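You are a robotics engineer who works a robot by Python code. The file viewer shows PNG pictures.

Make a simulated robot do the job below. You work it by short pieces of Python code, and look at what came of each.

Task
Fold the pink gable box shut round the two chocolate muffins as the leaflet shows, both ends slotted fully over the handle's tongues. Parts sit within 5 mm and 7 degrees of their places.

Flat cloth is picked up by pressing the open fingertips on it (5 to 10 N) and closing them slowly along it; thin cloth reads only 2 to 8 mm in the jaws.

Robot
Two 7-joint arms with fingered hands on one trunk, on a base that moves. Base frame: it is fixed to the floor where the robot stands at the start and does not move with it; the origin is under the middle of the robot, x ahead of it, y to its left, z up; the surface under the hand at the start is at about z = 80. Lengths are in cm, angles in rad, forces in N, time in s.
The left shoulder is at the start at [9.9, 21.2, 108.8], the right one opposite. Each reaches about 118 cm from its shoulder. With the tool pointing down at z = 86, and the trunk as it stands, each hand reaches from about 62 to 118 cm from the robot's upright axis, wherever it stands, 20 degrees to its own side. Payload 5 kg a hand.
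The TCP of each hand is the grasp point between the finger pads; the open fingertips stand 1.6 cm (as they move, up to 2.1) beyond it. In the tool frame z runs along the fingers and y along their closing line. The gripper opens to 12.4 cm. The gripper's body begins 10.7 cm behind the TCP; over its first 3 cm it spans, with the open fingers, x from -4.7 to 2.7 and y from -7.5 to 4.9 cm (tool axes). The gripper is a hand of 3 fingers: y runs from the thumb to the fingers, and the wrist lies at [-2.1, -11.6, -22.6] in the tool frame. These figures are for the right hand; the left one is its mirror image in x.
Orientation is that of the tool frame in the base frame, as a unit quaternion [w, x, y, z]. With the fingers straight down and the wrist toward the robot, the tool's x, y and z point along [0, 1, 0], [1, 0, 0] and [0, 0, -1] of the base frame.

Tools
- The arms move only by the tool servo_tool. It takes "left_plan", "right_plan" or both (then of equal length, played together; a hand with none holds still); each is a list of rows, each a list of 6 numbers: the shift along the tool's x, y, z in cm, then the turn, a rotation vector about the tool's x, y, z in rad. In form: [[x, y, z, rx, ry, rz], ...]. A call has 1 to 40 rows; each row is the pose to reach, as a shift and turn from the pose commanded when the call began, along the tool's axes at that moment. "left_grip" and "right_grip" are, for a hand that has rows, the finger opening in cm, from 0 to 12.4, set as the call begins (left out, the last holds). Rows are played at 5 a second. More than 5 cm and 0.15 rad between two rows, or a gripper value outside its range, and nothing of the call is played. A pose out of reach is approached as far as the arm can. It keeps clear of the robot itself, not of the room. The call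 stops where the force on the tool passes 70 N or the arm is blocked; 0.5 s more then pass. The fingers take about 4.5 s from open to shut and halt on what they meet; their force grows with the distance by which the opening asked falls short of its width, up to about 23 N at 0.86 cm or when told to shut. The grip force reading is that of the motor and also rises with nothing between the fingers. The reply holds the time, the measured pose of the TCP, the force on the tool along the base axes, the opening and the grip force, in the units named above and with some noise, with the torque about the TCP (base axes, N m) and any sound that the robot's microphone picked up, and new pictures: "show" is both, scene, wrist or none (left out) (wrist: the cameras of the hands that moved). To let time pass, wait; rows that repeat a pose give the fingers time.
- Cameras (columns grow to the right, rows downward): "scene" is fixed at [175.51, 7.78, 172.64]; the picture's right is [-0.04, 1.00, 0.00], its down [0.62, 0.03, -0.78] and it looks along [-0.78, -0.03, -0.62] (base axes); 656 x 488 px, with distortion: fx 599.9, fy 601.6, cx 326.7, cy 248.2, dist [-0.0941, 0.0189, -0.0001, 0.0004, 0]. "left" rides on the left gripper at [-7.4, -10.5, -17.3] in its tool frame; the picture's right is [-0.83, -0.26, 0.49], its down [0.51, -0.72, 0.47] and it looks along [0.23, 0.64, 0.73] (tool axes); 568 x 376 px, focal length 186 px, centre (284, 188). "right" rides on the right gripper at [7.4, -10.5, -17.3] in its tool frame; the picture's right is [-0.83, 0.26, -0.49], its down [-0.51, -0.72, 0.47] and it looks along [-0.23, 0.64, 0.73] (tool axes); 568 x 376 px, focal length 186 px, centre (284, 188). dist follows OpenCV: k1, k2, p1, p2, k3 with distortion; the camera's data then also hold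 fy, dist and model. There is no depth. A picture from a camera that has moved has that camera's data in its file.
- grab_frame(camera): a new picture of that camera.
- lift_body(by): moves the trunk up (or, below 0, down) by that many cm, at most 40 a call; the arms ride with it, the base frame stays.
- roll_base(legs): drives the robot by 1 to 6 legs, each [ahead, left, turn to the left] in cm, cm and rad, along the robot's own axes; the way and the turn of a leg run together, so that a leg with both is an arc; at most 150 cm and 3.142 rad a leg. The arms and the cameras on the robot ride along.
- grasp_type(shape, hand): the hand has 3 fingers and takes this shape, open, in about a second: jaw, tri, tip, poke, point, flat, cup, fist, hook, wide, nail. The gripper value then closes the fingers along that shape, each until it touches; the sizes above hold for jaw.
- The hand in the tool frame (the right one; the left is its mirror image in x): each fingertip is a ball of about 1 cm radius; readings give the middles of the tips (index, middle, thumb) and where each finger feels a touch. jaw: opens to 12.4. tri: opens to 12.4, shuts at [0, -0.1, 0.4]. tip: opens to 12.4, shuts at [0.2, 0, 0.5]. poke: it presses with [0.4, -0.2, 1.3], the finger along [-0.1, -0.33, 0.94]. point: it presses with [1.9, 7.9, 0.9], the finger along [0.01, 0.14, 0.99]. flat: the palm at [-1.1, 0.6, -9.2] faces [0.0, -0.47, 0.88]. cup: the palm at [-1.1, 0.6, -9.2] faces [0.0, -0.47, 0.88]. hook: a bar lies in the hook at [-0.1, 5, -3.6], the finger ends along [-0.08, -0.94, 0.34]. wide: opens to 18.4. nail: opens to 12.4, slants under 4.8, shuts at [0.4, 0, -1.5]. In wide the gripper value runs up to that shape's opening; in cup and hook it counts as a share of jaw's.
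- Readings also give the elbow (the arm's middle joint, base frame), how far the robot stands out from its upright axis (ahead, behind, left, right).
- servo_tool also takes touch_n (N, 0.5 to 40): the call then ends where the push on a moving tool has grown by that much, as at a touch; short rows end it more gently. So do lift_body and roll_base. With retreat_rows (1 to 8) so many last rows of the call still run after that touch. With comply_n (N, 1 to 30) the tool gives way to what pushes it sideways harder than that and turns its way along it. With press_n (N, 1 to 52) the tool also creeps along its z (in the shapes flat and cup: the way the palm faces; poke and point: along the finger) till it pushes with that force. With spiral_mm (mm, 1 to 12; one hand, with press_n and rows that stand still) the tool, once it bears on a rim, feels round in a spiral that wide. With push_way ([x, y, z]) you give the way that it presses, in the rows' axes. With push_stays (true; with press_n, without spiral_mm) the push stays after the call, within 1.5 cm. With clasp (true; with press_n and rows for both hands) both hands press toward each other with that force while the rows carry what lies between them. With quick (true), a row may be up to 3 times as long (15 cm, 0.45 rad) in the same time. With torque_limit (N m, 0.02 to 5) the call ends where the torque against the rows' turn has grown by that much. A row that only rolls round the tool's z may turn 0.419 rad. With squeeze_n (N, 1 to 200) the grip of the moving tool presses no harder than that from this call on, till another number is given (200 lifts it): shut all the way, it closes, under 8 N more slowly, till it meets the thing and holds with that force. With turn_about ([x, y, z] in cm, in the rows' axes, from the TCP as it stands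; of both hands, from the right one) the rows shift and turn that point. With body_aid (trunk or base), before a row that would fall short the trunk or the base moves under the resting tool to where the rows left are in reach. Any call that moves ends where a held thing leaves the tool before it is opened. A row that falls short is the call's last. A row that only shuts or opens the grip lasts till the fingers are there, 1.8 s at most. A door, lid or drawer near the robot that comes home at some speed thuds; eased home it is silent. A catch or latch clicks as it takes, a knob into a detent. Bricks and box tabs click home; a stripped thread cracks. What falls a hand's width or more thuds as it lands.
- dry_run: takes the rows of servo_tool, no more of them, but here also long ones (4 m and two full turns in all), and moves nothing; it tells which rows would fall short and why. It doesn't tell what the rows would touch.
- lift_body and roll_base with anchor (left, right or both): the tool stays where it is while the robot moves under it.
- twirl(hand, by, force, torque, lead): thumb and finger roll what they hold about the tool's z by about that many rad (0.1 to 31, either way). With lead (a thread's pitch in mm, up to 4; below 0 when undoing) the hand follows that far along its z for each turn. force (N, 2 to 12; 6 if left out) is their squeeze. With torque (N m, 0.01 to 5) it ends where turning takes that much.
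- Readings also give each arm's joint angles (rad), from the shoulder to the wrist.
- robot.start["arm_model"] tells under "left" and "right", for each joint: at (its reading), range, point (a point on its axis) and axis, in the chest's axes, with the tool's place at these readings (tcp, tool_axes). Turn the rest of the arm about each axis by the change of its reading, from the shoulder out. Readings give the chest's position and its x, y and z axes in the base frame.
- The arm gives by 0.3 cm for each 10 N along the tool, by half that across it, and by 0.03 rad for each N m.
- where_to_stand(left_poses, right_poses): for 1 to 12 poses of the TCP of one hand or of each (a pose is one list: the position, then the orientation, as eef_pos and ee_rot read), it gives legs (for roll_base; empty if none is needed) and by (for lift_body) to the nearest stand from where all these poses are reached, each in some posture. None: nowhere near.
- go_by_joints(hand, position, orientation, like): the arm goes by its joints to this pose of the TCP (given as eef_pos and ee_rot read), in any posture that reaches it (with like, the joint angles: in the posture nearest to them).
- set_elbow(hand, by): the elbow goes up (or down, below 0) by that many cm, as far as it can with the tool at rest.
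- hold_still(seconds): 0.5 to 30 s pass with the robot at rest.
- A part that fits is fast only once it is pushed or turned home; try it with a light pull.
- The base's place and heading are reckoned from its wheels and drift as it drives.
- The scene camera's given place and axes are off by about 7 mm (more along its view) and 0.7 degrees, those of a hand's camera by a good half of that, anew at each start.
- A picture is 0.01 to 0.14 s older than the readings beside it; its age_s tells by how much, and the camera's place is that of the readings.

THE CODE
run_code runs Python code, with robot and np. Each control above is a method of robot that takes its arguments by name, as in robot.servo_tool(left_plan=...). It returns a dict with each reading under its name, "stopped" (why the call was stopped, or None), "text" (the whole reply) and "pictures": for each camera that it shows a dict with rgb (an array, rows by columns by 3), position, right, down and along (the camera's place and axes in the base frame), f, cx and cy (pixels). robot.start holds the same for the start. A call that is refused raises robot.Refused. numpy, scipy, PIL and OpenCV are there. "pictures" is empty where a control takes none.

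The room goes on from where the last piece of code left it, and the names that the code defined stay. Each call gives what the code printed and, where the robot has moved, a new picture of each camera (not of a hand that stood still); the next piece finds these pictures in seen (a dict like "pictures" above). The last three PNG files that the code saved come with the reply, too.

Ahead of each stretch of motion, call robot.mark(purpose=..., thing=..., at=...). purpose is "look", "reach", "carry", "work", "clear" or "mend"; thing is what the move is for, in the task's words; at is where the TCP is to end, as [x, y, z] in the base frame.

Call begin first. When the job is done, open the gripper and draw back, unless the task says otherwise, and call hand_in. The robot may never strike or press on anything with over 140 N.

Request:
begin()

```text
The code runs in /workdir/runs/start0.
time: 0.0
left_eef_pos: [79.55, 30.51, 104.16]
left_ee_rot: [0.0, 0.707, 0.707, 0.0]
left_wrist_force: [-0.3, 0.3, 0.4]
left_moment: [0.0, 0.02, -0.01]
left_finger_gap: 12.38
left_gripper_force: 0.0
left_shape: jaw
left_fingertips: [[-0.89, 7.14, 0.4], [1.64, 7.15, 0.51], [0.03, -7.16, 0.17]]
left_joint angles: [1.662, 0.607, -0.295, 1.829, 0.733, -1.976, 0.422]
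left_elbow: [45.68, 47.4, 91.45]
right_eef_pos: [64.78, -28.78, 109.82]
right_ee_rot: [0.0, 0.707, 0.707, 0.0]
right_wrist_force: [-0.5, -0.3, -0.4]
right_moment: [0.02, -0.01, 0.02]
right_finger_gap: 12.39
right_gripper_force: 0.0
right_shape: jaw
right_fingertips: [[0.9, 7.09, 0.33], [-1.62, 7.24, 0.48], [-0.02, -7.23, 0.26]]
right_joint angles: [1.894, 0.997, -0.579, 2.149, -1.908, 1.911, -2.293]
right_elbow: [37.22, -60.08, 103.13]
trunk travel left (down, up): [-27.7, 28.7]
robot x, y, heading: [-0.19, 0.13, 0.001]
stands out: [89.1, 29.7, 56.8, 69.9]
chest position: [8.21, 0.1, 110.0]
chest axes: [[0.8082, 0.0, -0.5889], [0.0, 1.0, 0.0], [0.5889, 0.0, 0.8082]]
at 0 s; pictures: scene, right, left
```

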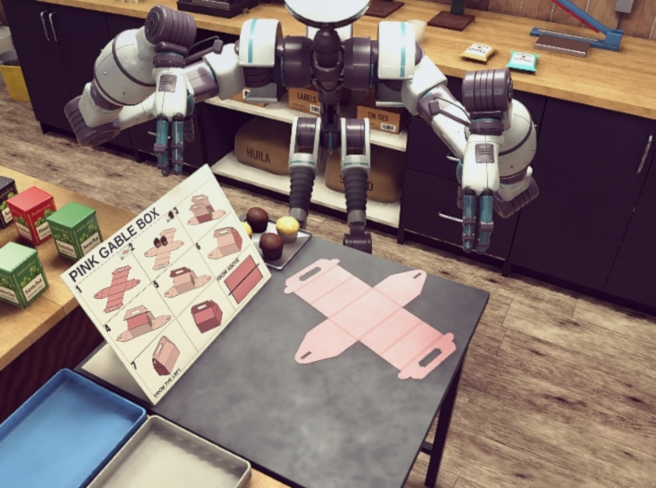

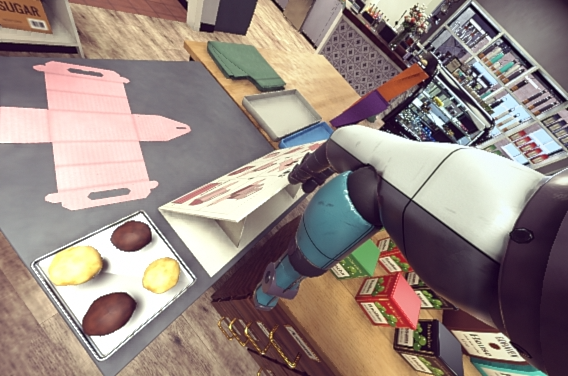

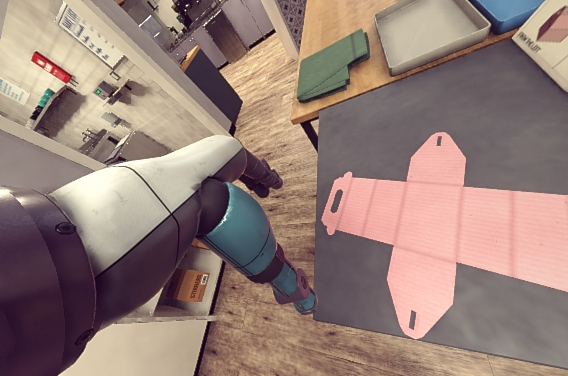

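```python
from PIL import Image
import cv2
print(robot.start.keys())
P=robot.start['pictures']
for k,v in P.items():
    print(k,{a:(b if a!='rgb' else b.shape) for a,b in v.items()})
def up(img,box,s,name):
    x0,y0,x1,y1=box
    im=Image.fromarray(img[y0:y1,x0:x1]).resize((int((x1-x0)*s),int((y1-y0)*s)),Image.LANCZOS); im.save(name)
up(P['scene']['rgb'],(50,155,290,415),5,'leaf.png')
up(P['scene']['rgb'],(230,190,500,400),5,'blank.png')
print(robot.start['arm_model'])
```

```text
dict_keys(['stopped', 'text', 'time', 'left_eef_pos', 'left_ee_rot', 'left_wrist_force', 'left_moment', 'left_finger_gap', 'left_gripper_force', 'left_shape', 'left_fingertips', 'left_joint angles', 'left_elbow', 'right_eef_pos', 'right_ee_rot', 'right_wrist_force', 'right_moment', 'right_finger_gap', 'right_gripper_force', 'right_shape', 'right_fingertips', 'right_joint angles', 'right_elbow', 'trunk travel left (down, up)', 'robot x, y, heading', 'stands out', 'chest position', 'chest axes', 'pictures', 'arm_model'])
scene {'position': array([175.51,   7.78, 172.64]), 'right': array([-0.0425,  0.9991,  0.    ]), 'down': array([ 0.6208,  0.0264, -0.7835]), 'along': array([-0.7828, -0.0333, -0.6213]), 'f': 599.9, 'cx': 326.7, 'cy': 248.2, 'fy': 601.6, 'dist': array([-0.0941,  0.0189, -0.0001,  0.0004,  0.    ]), 'model': 'radial', 'age_s': 0.051, 'rgb': (488, 656, 3)}
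right {'position': array([ 54.33, -21.64, 126.95]), 'right': array([ 0.2611, -0.8303,  0.4923]), 'down': array([-0.7211, -0.5067, -0.4724]), 'along': array([ 0.6418, -0.2317, -0.7311]), 'f': 185.8, 'cx': 284.0, 'cy': 188.0, 'age_s': 0.041, 'rgb': (376, 568, 3)}
left {'position': array([ 68.95,  23.24, 121.38]), 'right': array([-0.2618, -0.83  , -0.4924]), 'down': array([-0.7215,  0.5072, -0.4713]), 'along': array([ 0.641 ,  0.2319, -0.7317]), 'f': 185.8, 'cx': 284.0, 'cy': 188.0, 'age_s': 0.044, 'rgb': (376, 568, 3)}
{'left': {'at': [1.66173, 0.60772, -0.29479, 1.82858, 0.73374, -1.97571, 0.42185], 'range': [[-1.15192, 2.96706], [-0.40143, 2.56563], [-2.56563, 2.56563], [0.03491, 2.51327], [-2.86234, 2.86234], [-2.00713, 2.00713], [-3.00197, 3.00197]], 'point': [[2.0, 12.79, 0.0], [2.0, 21.17, 0.0], [13.73, 29.37, 1.07], [41.39, 47.63, 7.04], [42.43, 44.08, 21.15], [38.44, 32.78, 48.68], [43.7, 32.78, 47.08]], 'axis': [[0.0, -1.0, 0.0], [-0.0908, 0.0, 0.9959], [-0.8175, -0.571, -0.0746], [0.5705, -0.7855, -0.2397], [0.1327, 0.3762, -0.917], [-0.1191, -0.9124, -0.3916], [-0.9567, 0.0, 0.2911]], 'slides': [False, False, False, False, False, False, False], 'tcp': [61.08, 30.65, 37.27], 'tool_axes': [[-0.0001, 1.0, -0.0002], [0.8082, 0.0002, 0.5889], [0.5889, -0.0001, -0.8082]]}, 'right': {'at': [1.89316, 0.99641, -0.5798, 2.14798, -1.90799, 1.91061, -2.29301], 'range': [[-1.15192, 2.96706], [-0.40143, 2.56563], [-2.56563, 2.56563], [0.03491, 2.51327], [-2.86234, 2.86234], [-2.00713, 2.00713], [-3.00197, 3.00197]], 'point': [[2.0, -12.8, 0.0], [2.0, -21.17, 0.0], [9.4, -33.22, 2.47], [27.27, -60.27, 11.61], [27.2, -52.21, 23.76], [23.07, -30.97, 44.57], [28.33, -30.97, 42.98]], 'axis': [[0.0, -1.0, 0.0], [0.3168, 0.0, -0.9485], [0.5153, -0.8395, 0.1721], [-0.8398, -0.4545, 0.297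], [-0.1378, 0.7075, 0.6931], [-0.2178, 0.661, -0.7181], [0.9569, -0.0002, -0.2905]], 'slides': [False, False, False, False, False, False, False], 'tcp': [45.71, -28.84, 33.18], 'tool_axes': [[0.0002, 1.0, -0.0001], [0.8078, -0.0001, 0.5894], [0.5894, -0.0002, -0.8078]]}}
at 0 s; pictures: leaf.png, blank.png
```

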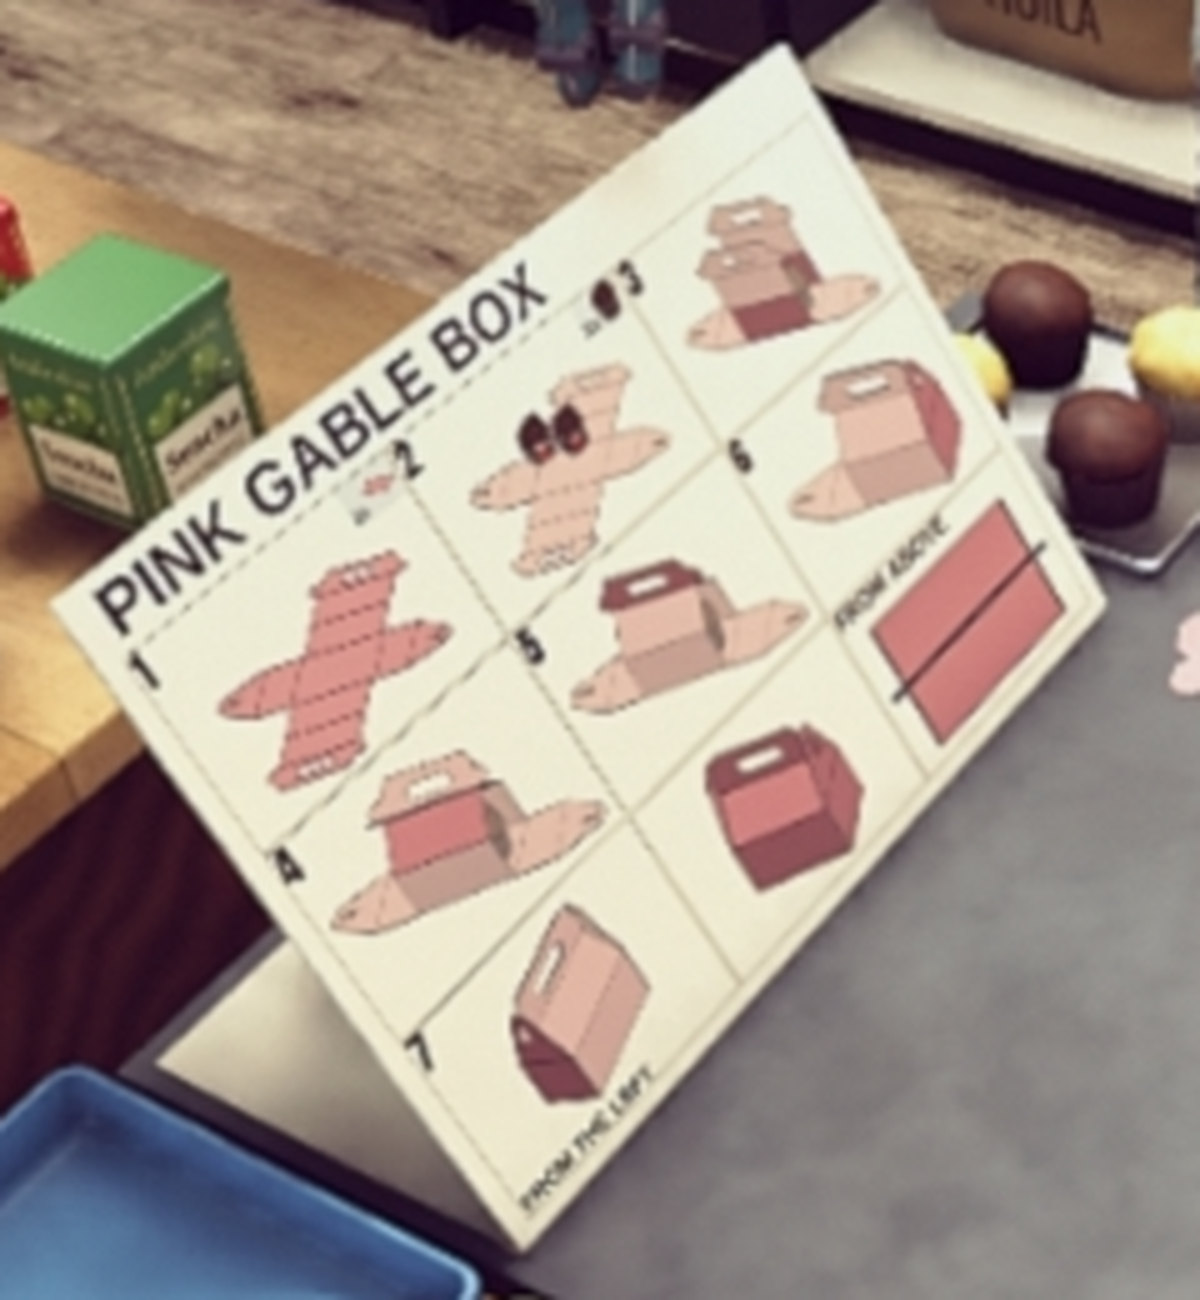

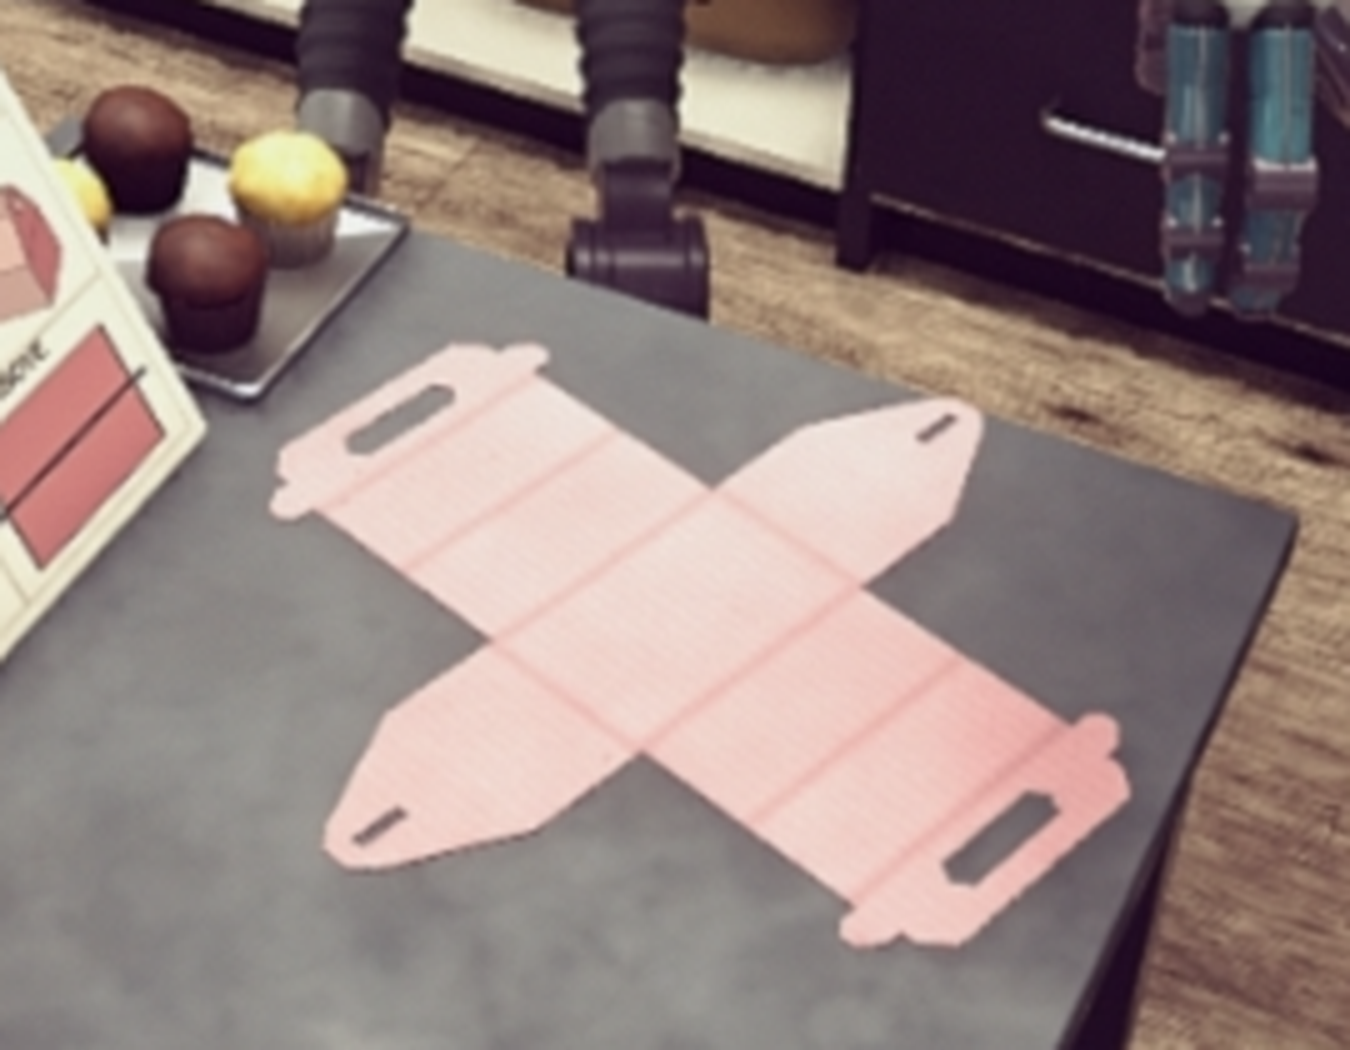

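```python
def avg(cam,n=8):
    fs=[robot.grab_frame(camera=cam) for i in range(n)]
    print(fs[0].keys()) if False else None
    ps=[f['pictures'][cam] if 'pictures' in f else f for f in fs]
    p=dict(ps[-1]); p['rgb']=np.mean([q['rgb'].astype(float) for q in ps],0).round().astype(np.uint8); return p
S0=avg('scene',12); R0=avg('right',8); L0=avg('left',8)
def proj(p,X):
    X=np.asarray(X,float); d=X-p['position']
    x=d@p['right']/(d@p['along']); y=d@p['down']/(d@p['along'])
    if 'dist' in p:
        k1,k2,p1,p2,k3=p['dist']; r2=x*x+y*y; s=1+k1*r2+k2*r2**2+k3*r2**3
        x,y=x*s+2*p1*x*y+p2*(r2+2*x*x), y*s+p1*(r2+2*y*y)+2*p2*x*y
    return np.stack([p['cx']+p['f']*x,p['cy']+p.get('fy',p['f'])*y],-1)
def ray(p,u,v):
    x=(u-p['cx'])/p['f']; y=(v-p['cy'])/p.get('fy',p['f'])
    if 'dist' in p:
        K=np.array([[p['f'],0,p['cx']],[0,p['fy'],p['cy']],[0,0,1]])
        x,y=cv2.undistortPoints(np.array([[[u,v]]],float),K,np.array(p['dist']))[0,0]
    d=p['along']+x*p['right']+y*p['down']; return d/np.linalg.norm(d)
def onz(p,u,v,z):
    d=ray(p,u,v); return p['position']+d*(z-p['position'][2])/d[2]
def tri(obs):
    A=np.zeros((3,3));b=np.zeros(3)
    for p,u,v in obs:
        d=ray(p,u,v);M=np.eye(3)-np.outer(d,d);A+=M;b+=M@p['position']
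    X=np.linalg.solve(A,b)
    return X,[np.round(proj(p,X)-[u,v],1) for p,u,v in obs]
def ortho(p,z,x0,x1,y0,y1,s=15,grid=True):
    xs=np.arange(x1,x0,-1/s); ys=np.arange(y1,y0,-1/s)
    Y,X=np.meshgrid(ys,xs); uv=proj(p,np.stack([X,Y,np.full_like(X,z)],-1)).astype(np.float32)
    im=cv2.remap(p['rgb'],uv[...,0],uv[...,1],cv2.INTER_CUBIC)
    if grid:
        for x in range(int(np.ceil(x0/5)*5),int(x1),5):
            r=int((x1-x)*s); cv2.line(im,(0,r),(im.shape[1],r),(0,255,255),1); cv2.putText(im,str(x),(2,r-2),0,0.5,(255,255,0),1)
        for y in range(int(np.ceil(y0/5)*5),int(y1),5):
            c=int((y1-y)*s); cv2.line(im,(c,0),(c,im.shape[0]),(0,255,255),1); cv2.putText(im,str(y),(c+2,12),0,0.5,(255,255,0),1)
    return im
src=np.float32([[50+50/5,155+603/5],[50+785/5,155+42/5],[50+1107/5,155+605/5],[50+522/5,155+1255/5]])-0.4
H=cv2.getPerspectiveTransform(src,np.float32([[0,0],[1500,0],[1500,1200],[0,1200]]))
Image.fromarray(cv2.warpPerspective(S0['rgb'],H,(1500,1200),flags=cv2.INTER_LANCZOS4)).save('leaf.png')
Image.fromarray(ortho(S0,80,45,115,-35,40)).save('o1.png')
Image.fromarray(np.hstack([ortho(L0,80,45,115,-35,40,10),ortho(R0,80,45,115,-35,40,10)])).save('o2.png')
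```

```text
at 0 s; pictures: leaf.png, o1.png, o2.png
```

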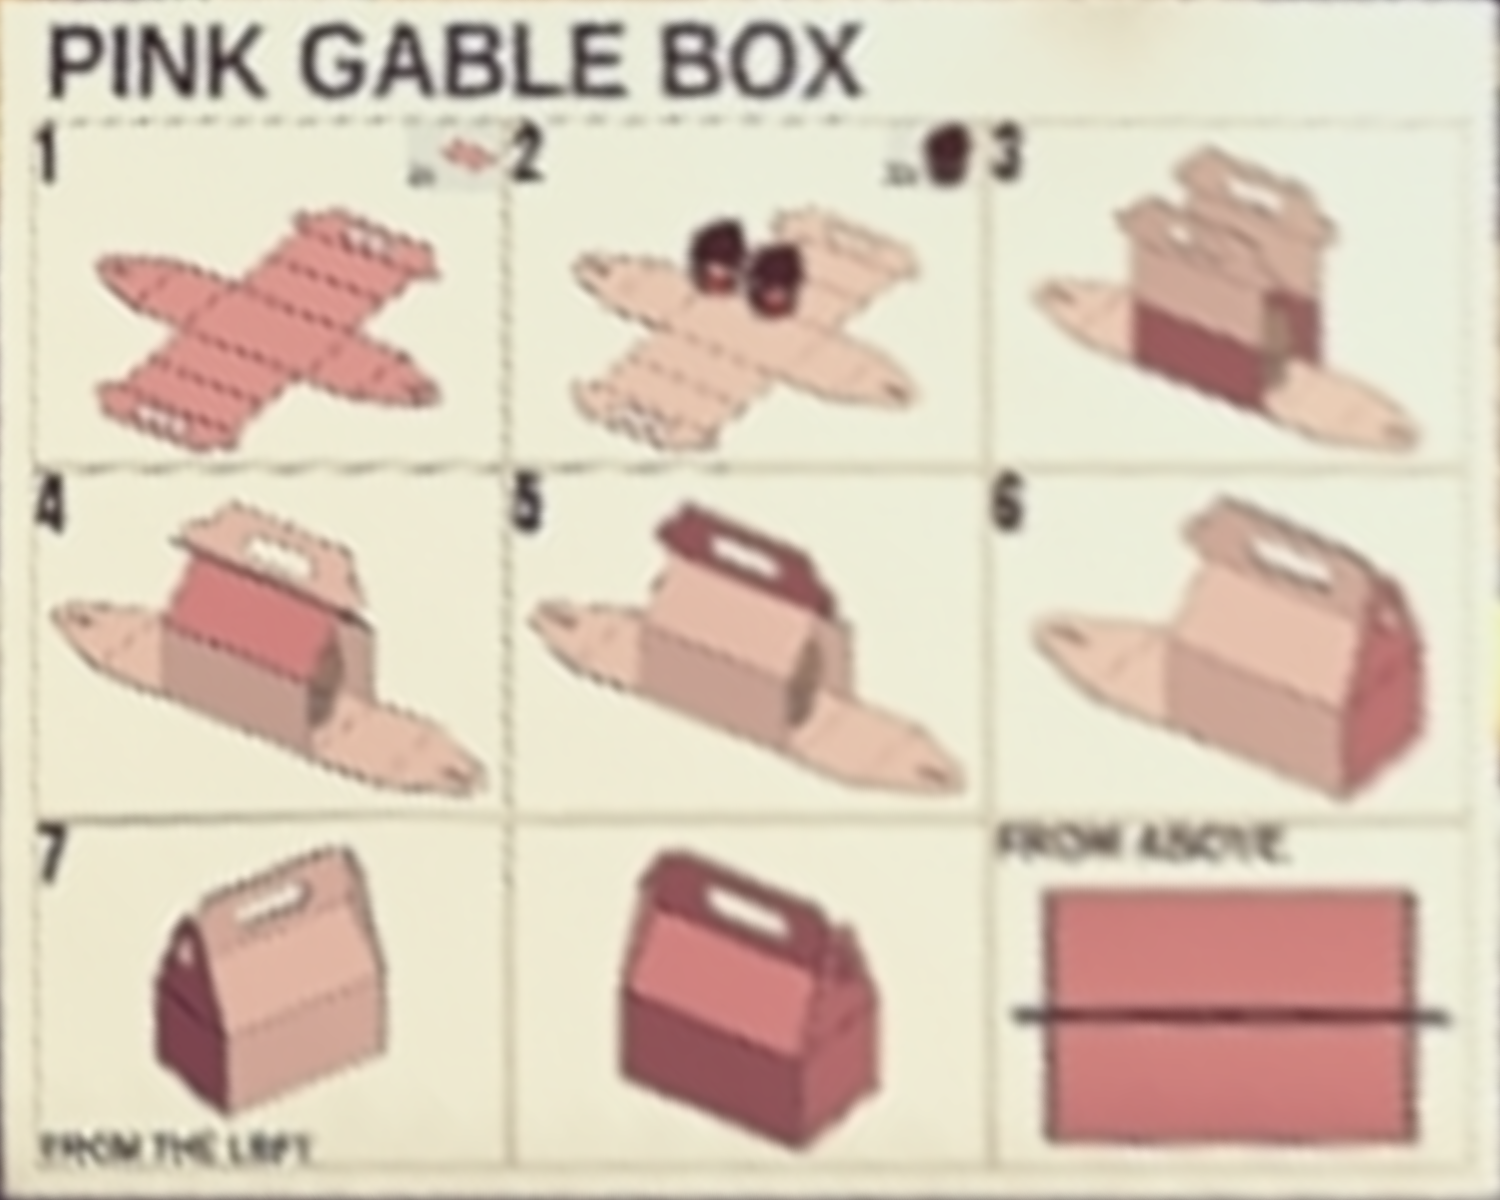

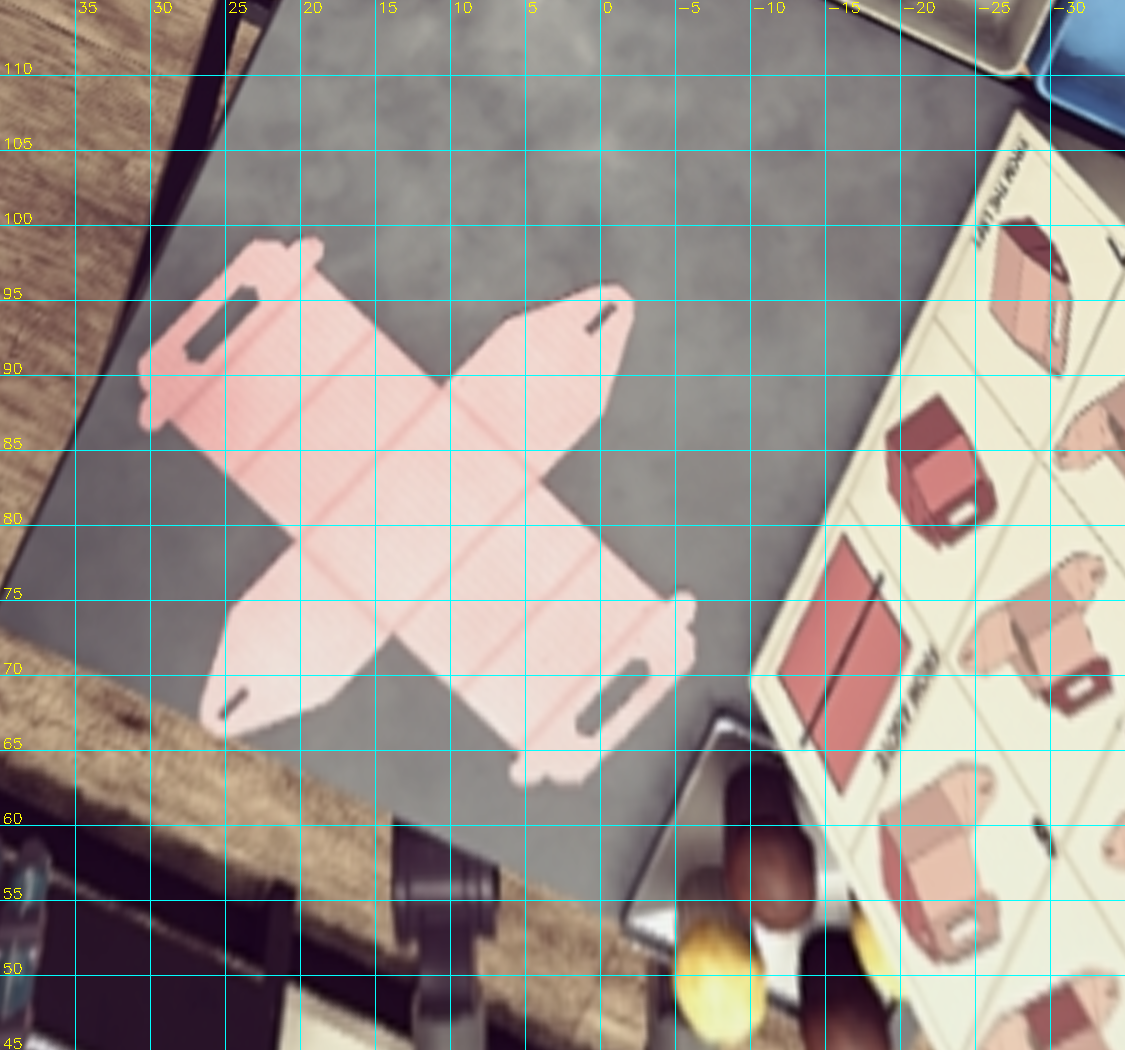

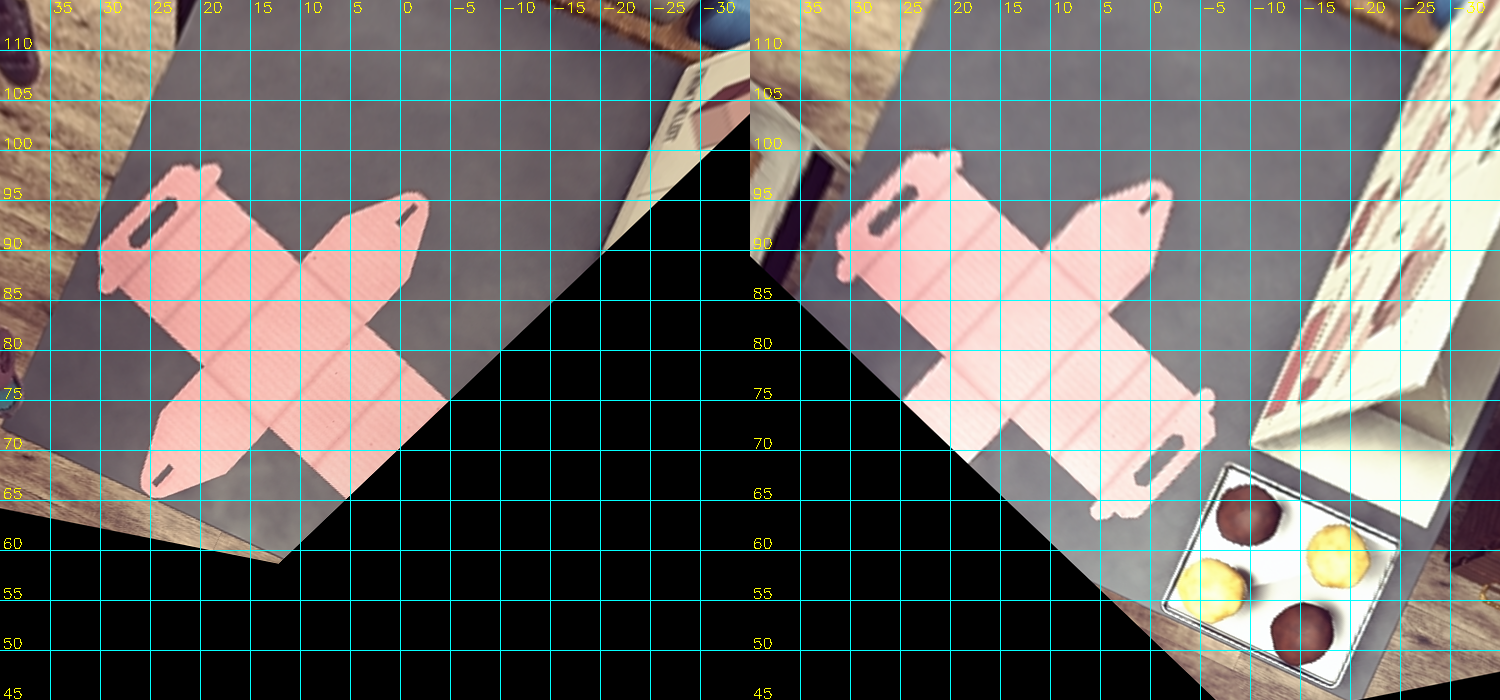

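```python
def orthob(p,C,ang,z,a=24,b=26,s=25,grid=True):
    U=np.array([np.cos(ang),np.sin(ang),0]);V=np.array([-np.sin(ang),np.cos(ang),0])
    us=np.arange(a,-a,-1/s); vs=np.arange(b,-b,-1/s)
    VV,UU=np.meshgrid(vs,us)
    X=np.array([C[0],C[1],z])+UU[...,None]*U+VV[...,None]*V
    uv=proj(p,X).astype(np.float32)
    im=cv2.remap(p['rgb'],uv[...,0],uv[...,1],cv2.INTER_CUBIC)
    if grid:
        ov=im.copy()
        for x in range(-int(a)//2*2,int(a),2):
            r=int((a-x)*s); cv2.line(ov,(0,r),(im.shape[1],r),(0,255,255),1); cv2.putText(im,str(x),(2,r-2),0,0.5,(255,255,0),1);cv2.putText(ov,str(x),(2,r-2),0,0.5,(255,255,0),1)
        for y in range(-int(b)//2*2,int(b),2):
            c=int((b-y)*s); cv2.line(ov,(c,0),(c,im.shape[0]),(0,255,255),1); cv2.putText(im,str(y),(c+2,12),0,0.5,(255,255,0),1);cv2.putText(ov,str(y),(c+2,12),0,0.5,(255,255,0),1)
        im=cv2.addWeighted(im,0.65,ov,0.35,0)
    return im
ang0=np.arctan2(-0.69,0.72)
Image.fromarray(orthob(S0,(81,12.2),ang0,80)).save('o1.png')
Image.fromarray(orthob(L0,(80.4,11.6),ang0,80)).save('o2.png')
Image.fromarray(orthob(R0,(81.4,12.4),ang0,80)).save('o3.png')
```

```text
at 0 s; pictures: o1.png, o2.png, o3.png
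```

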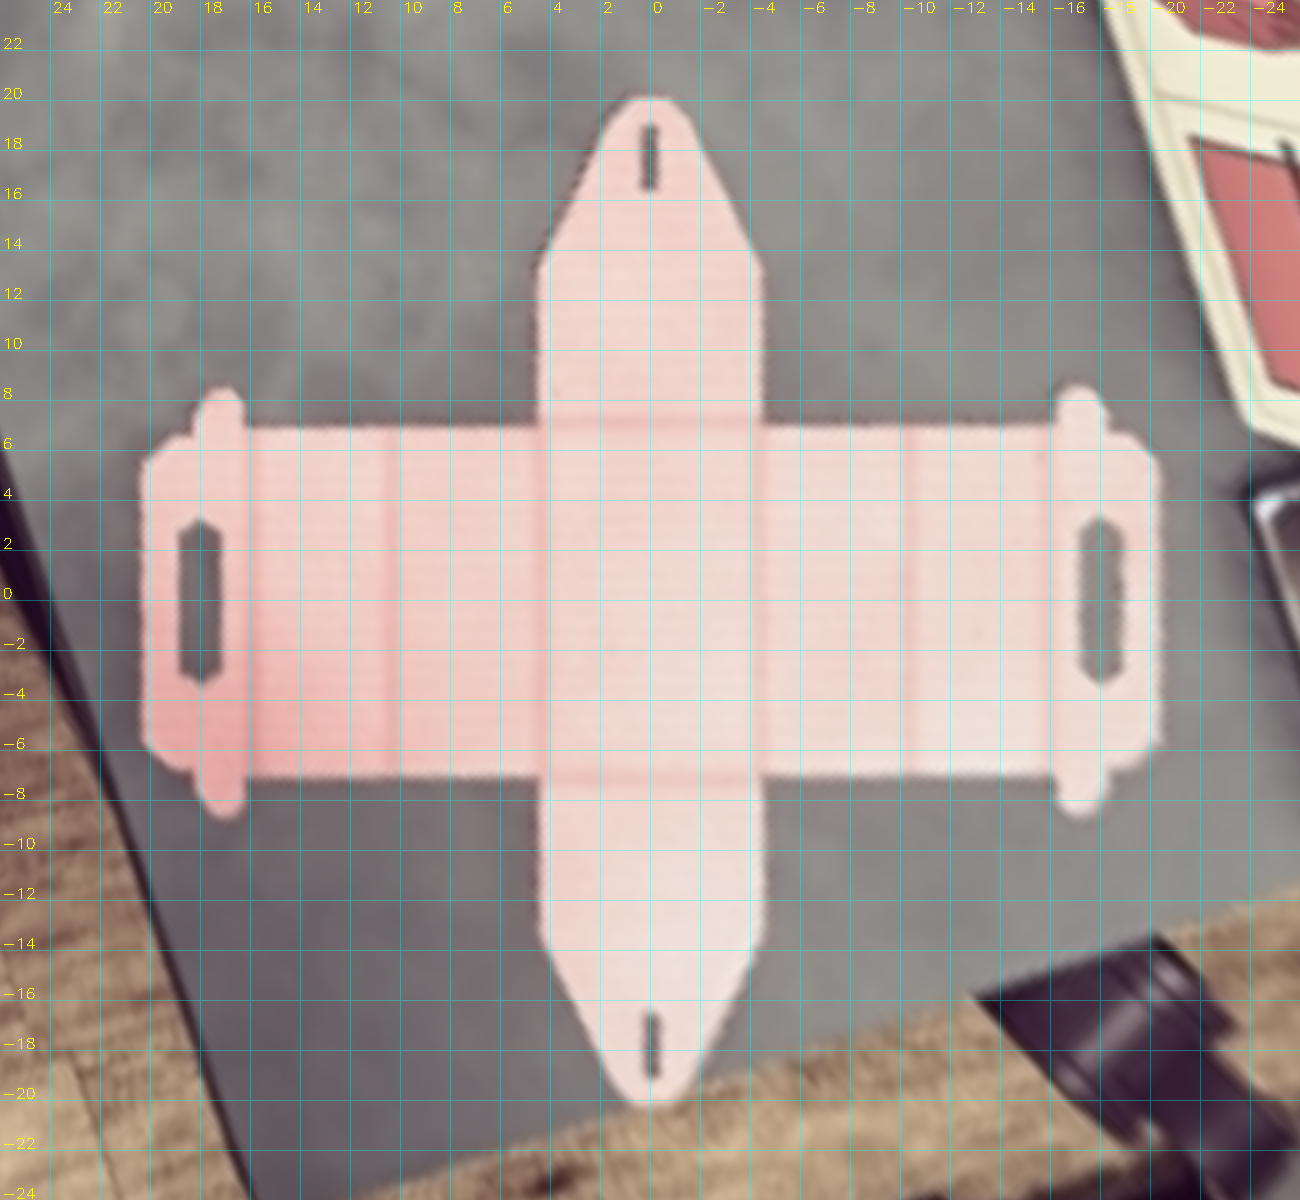

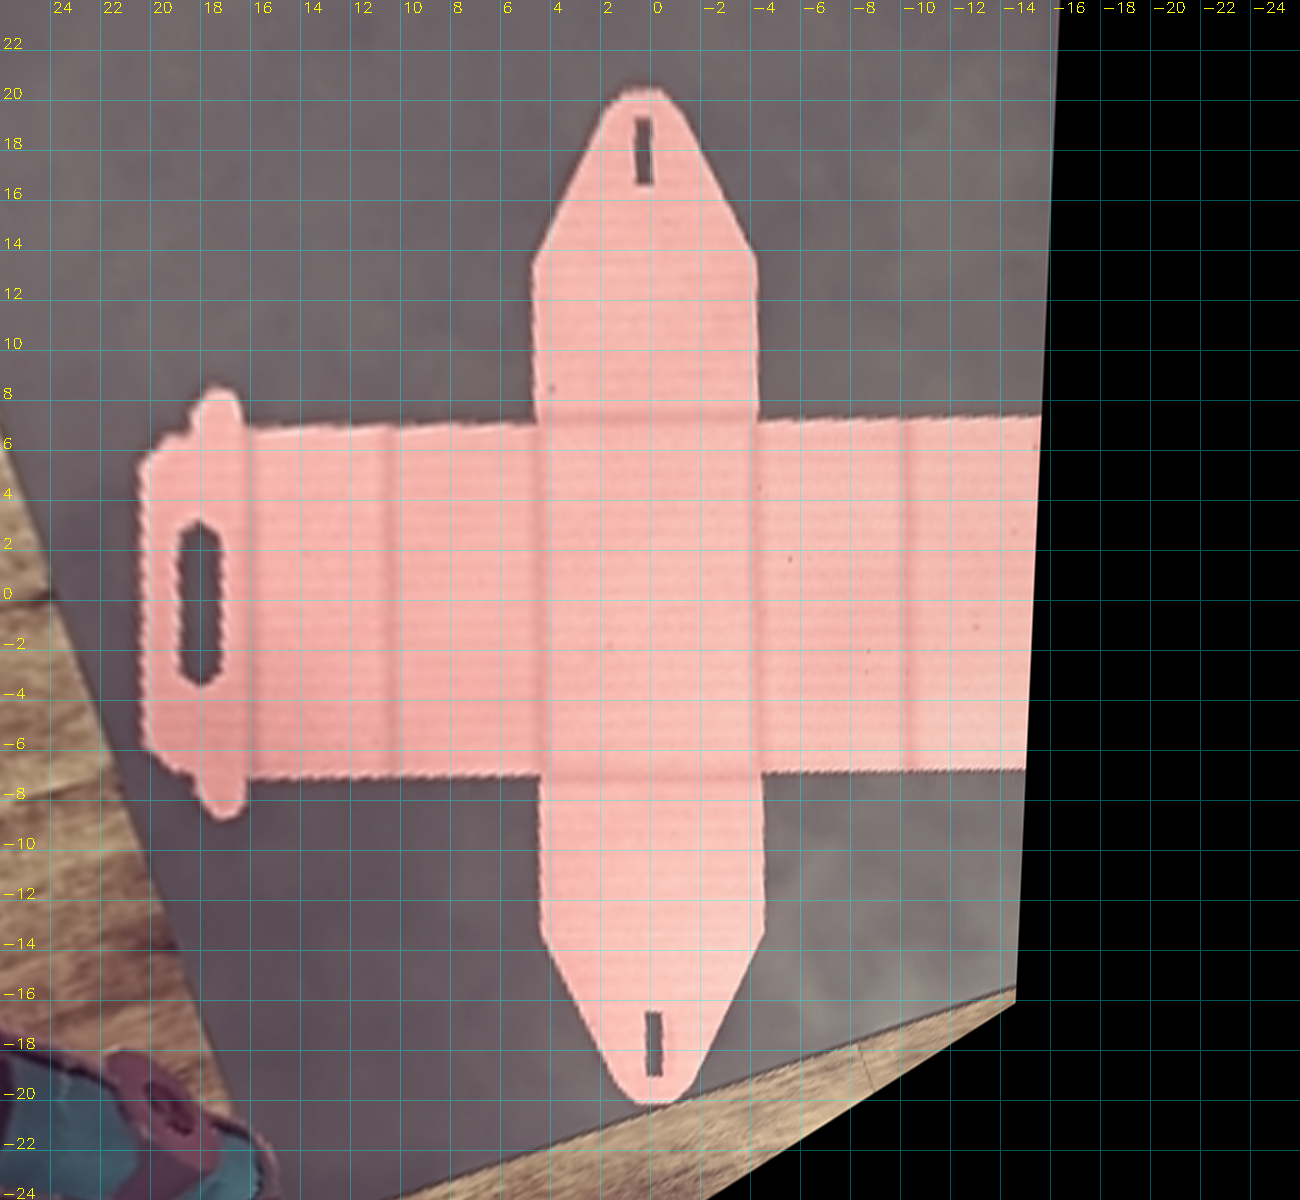

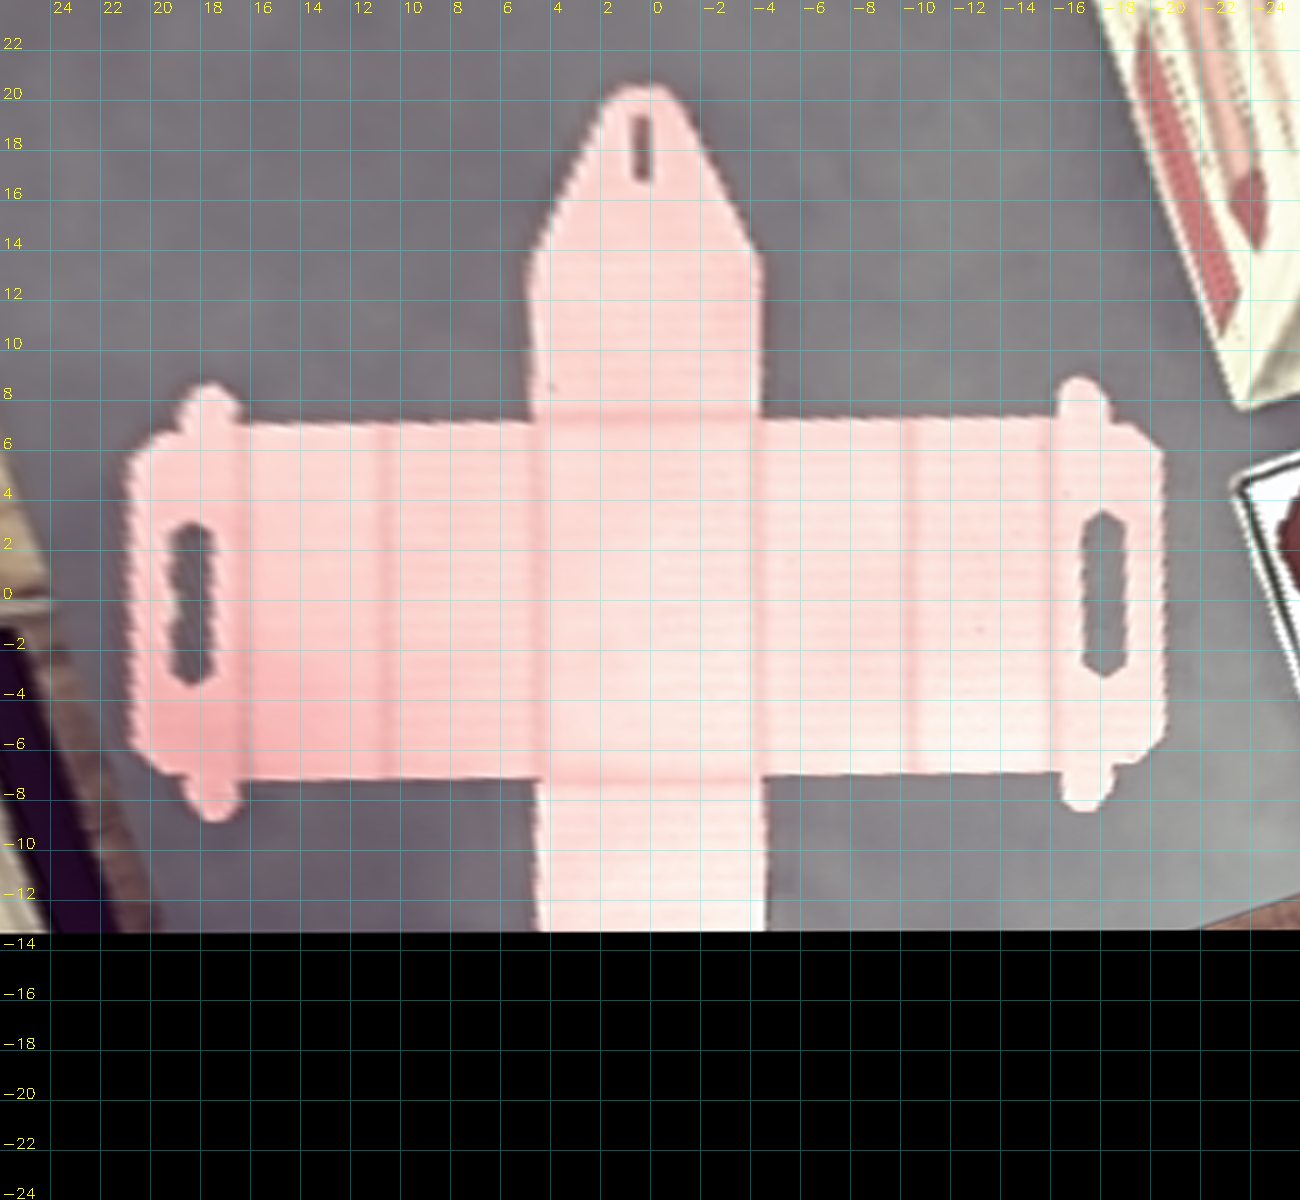

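```python
def crop(img,box,s):
    x0,y0,x1,y1=box
    return np.array(Image.fromarray(img[y0:y1,x0:x1]).resize((int((x1-x0)*s),int((y1-y0)*s)),Image.LANCZOS))
a=crop(R0['rgb'],(230,120,390,330),5); b=crop(L0['rgb'],(180,120,340,330),5)
Image.fromarray(np.hstack([a,b])).save('o1.png')
a=crop(R0['rgb'],(20,200,200,370),5); b=crop(S0['rgb'],(232,195,317,280),10)
b=(255*(b/255.)**0.6).astype(np.uint8)
Image.fromarray(np.hstack([a,b])).save('o2.png')
for uv in [(400,240),(500,272),(656,330),(230,190)]: print(uv,onz(S0,*uv,0))
def floor(p):
    s=2.5
    xs=np.arange(170,-110,-1/s); ys=np.arange(170,-110,-1/s)
    Y,X=np.meshgrid(ys,xs); Q=np.stack([X,Y,np.full_like(X,0)],-1); uv=proj(p,Q).astype(np.float32)
    uv[((Q-p['position'])@p['along'])<1]=-1
    im=cv2.remap(p['rgb'],uv[...,0],uv[...,1],cv2.INTER_CUBIC)
    for x in range(-100,170,50):
        r=int((170-x)*s); cv2.line(im,(0,r),(im.shape[1],r),(0,255,255),1); cv2.putText(im,str(x),(2,r-2),0,0.5,(255,255,0),1)
        cv2.line(im,(r,0),(r,im.shape[0]),(0,255,255),1); cv2.putText(im,str(x),(r+2,12),0,0.5,(255,255,0),1)
    return im
Image.fromarray(np.hstack([floor(S0),floor(L0)])).save('o3.png')
```

```text
(400, 240) [-49.68015139  32.82243761   0.        ]
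(500, 272) [-28.31405956  76.19524129   0.        ]
(656, 330) [  5.52269683 134.17830819   0.        ]
(230, 190) [-89.25097721 -54.74803031   0.        ]
at 0 s; pictures: o1.png, o2.png, o3.png
```

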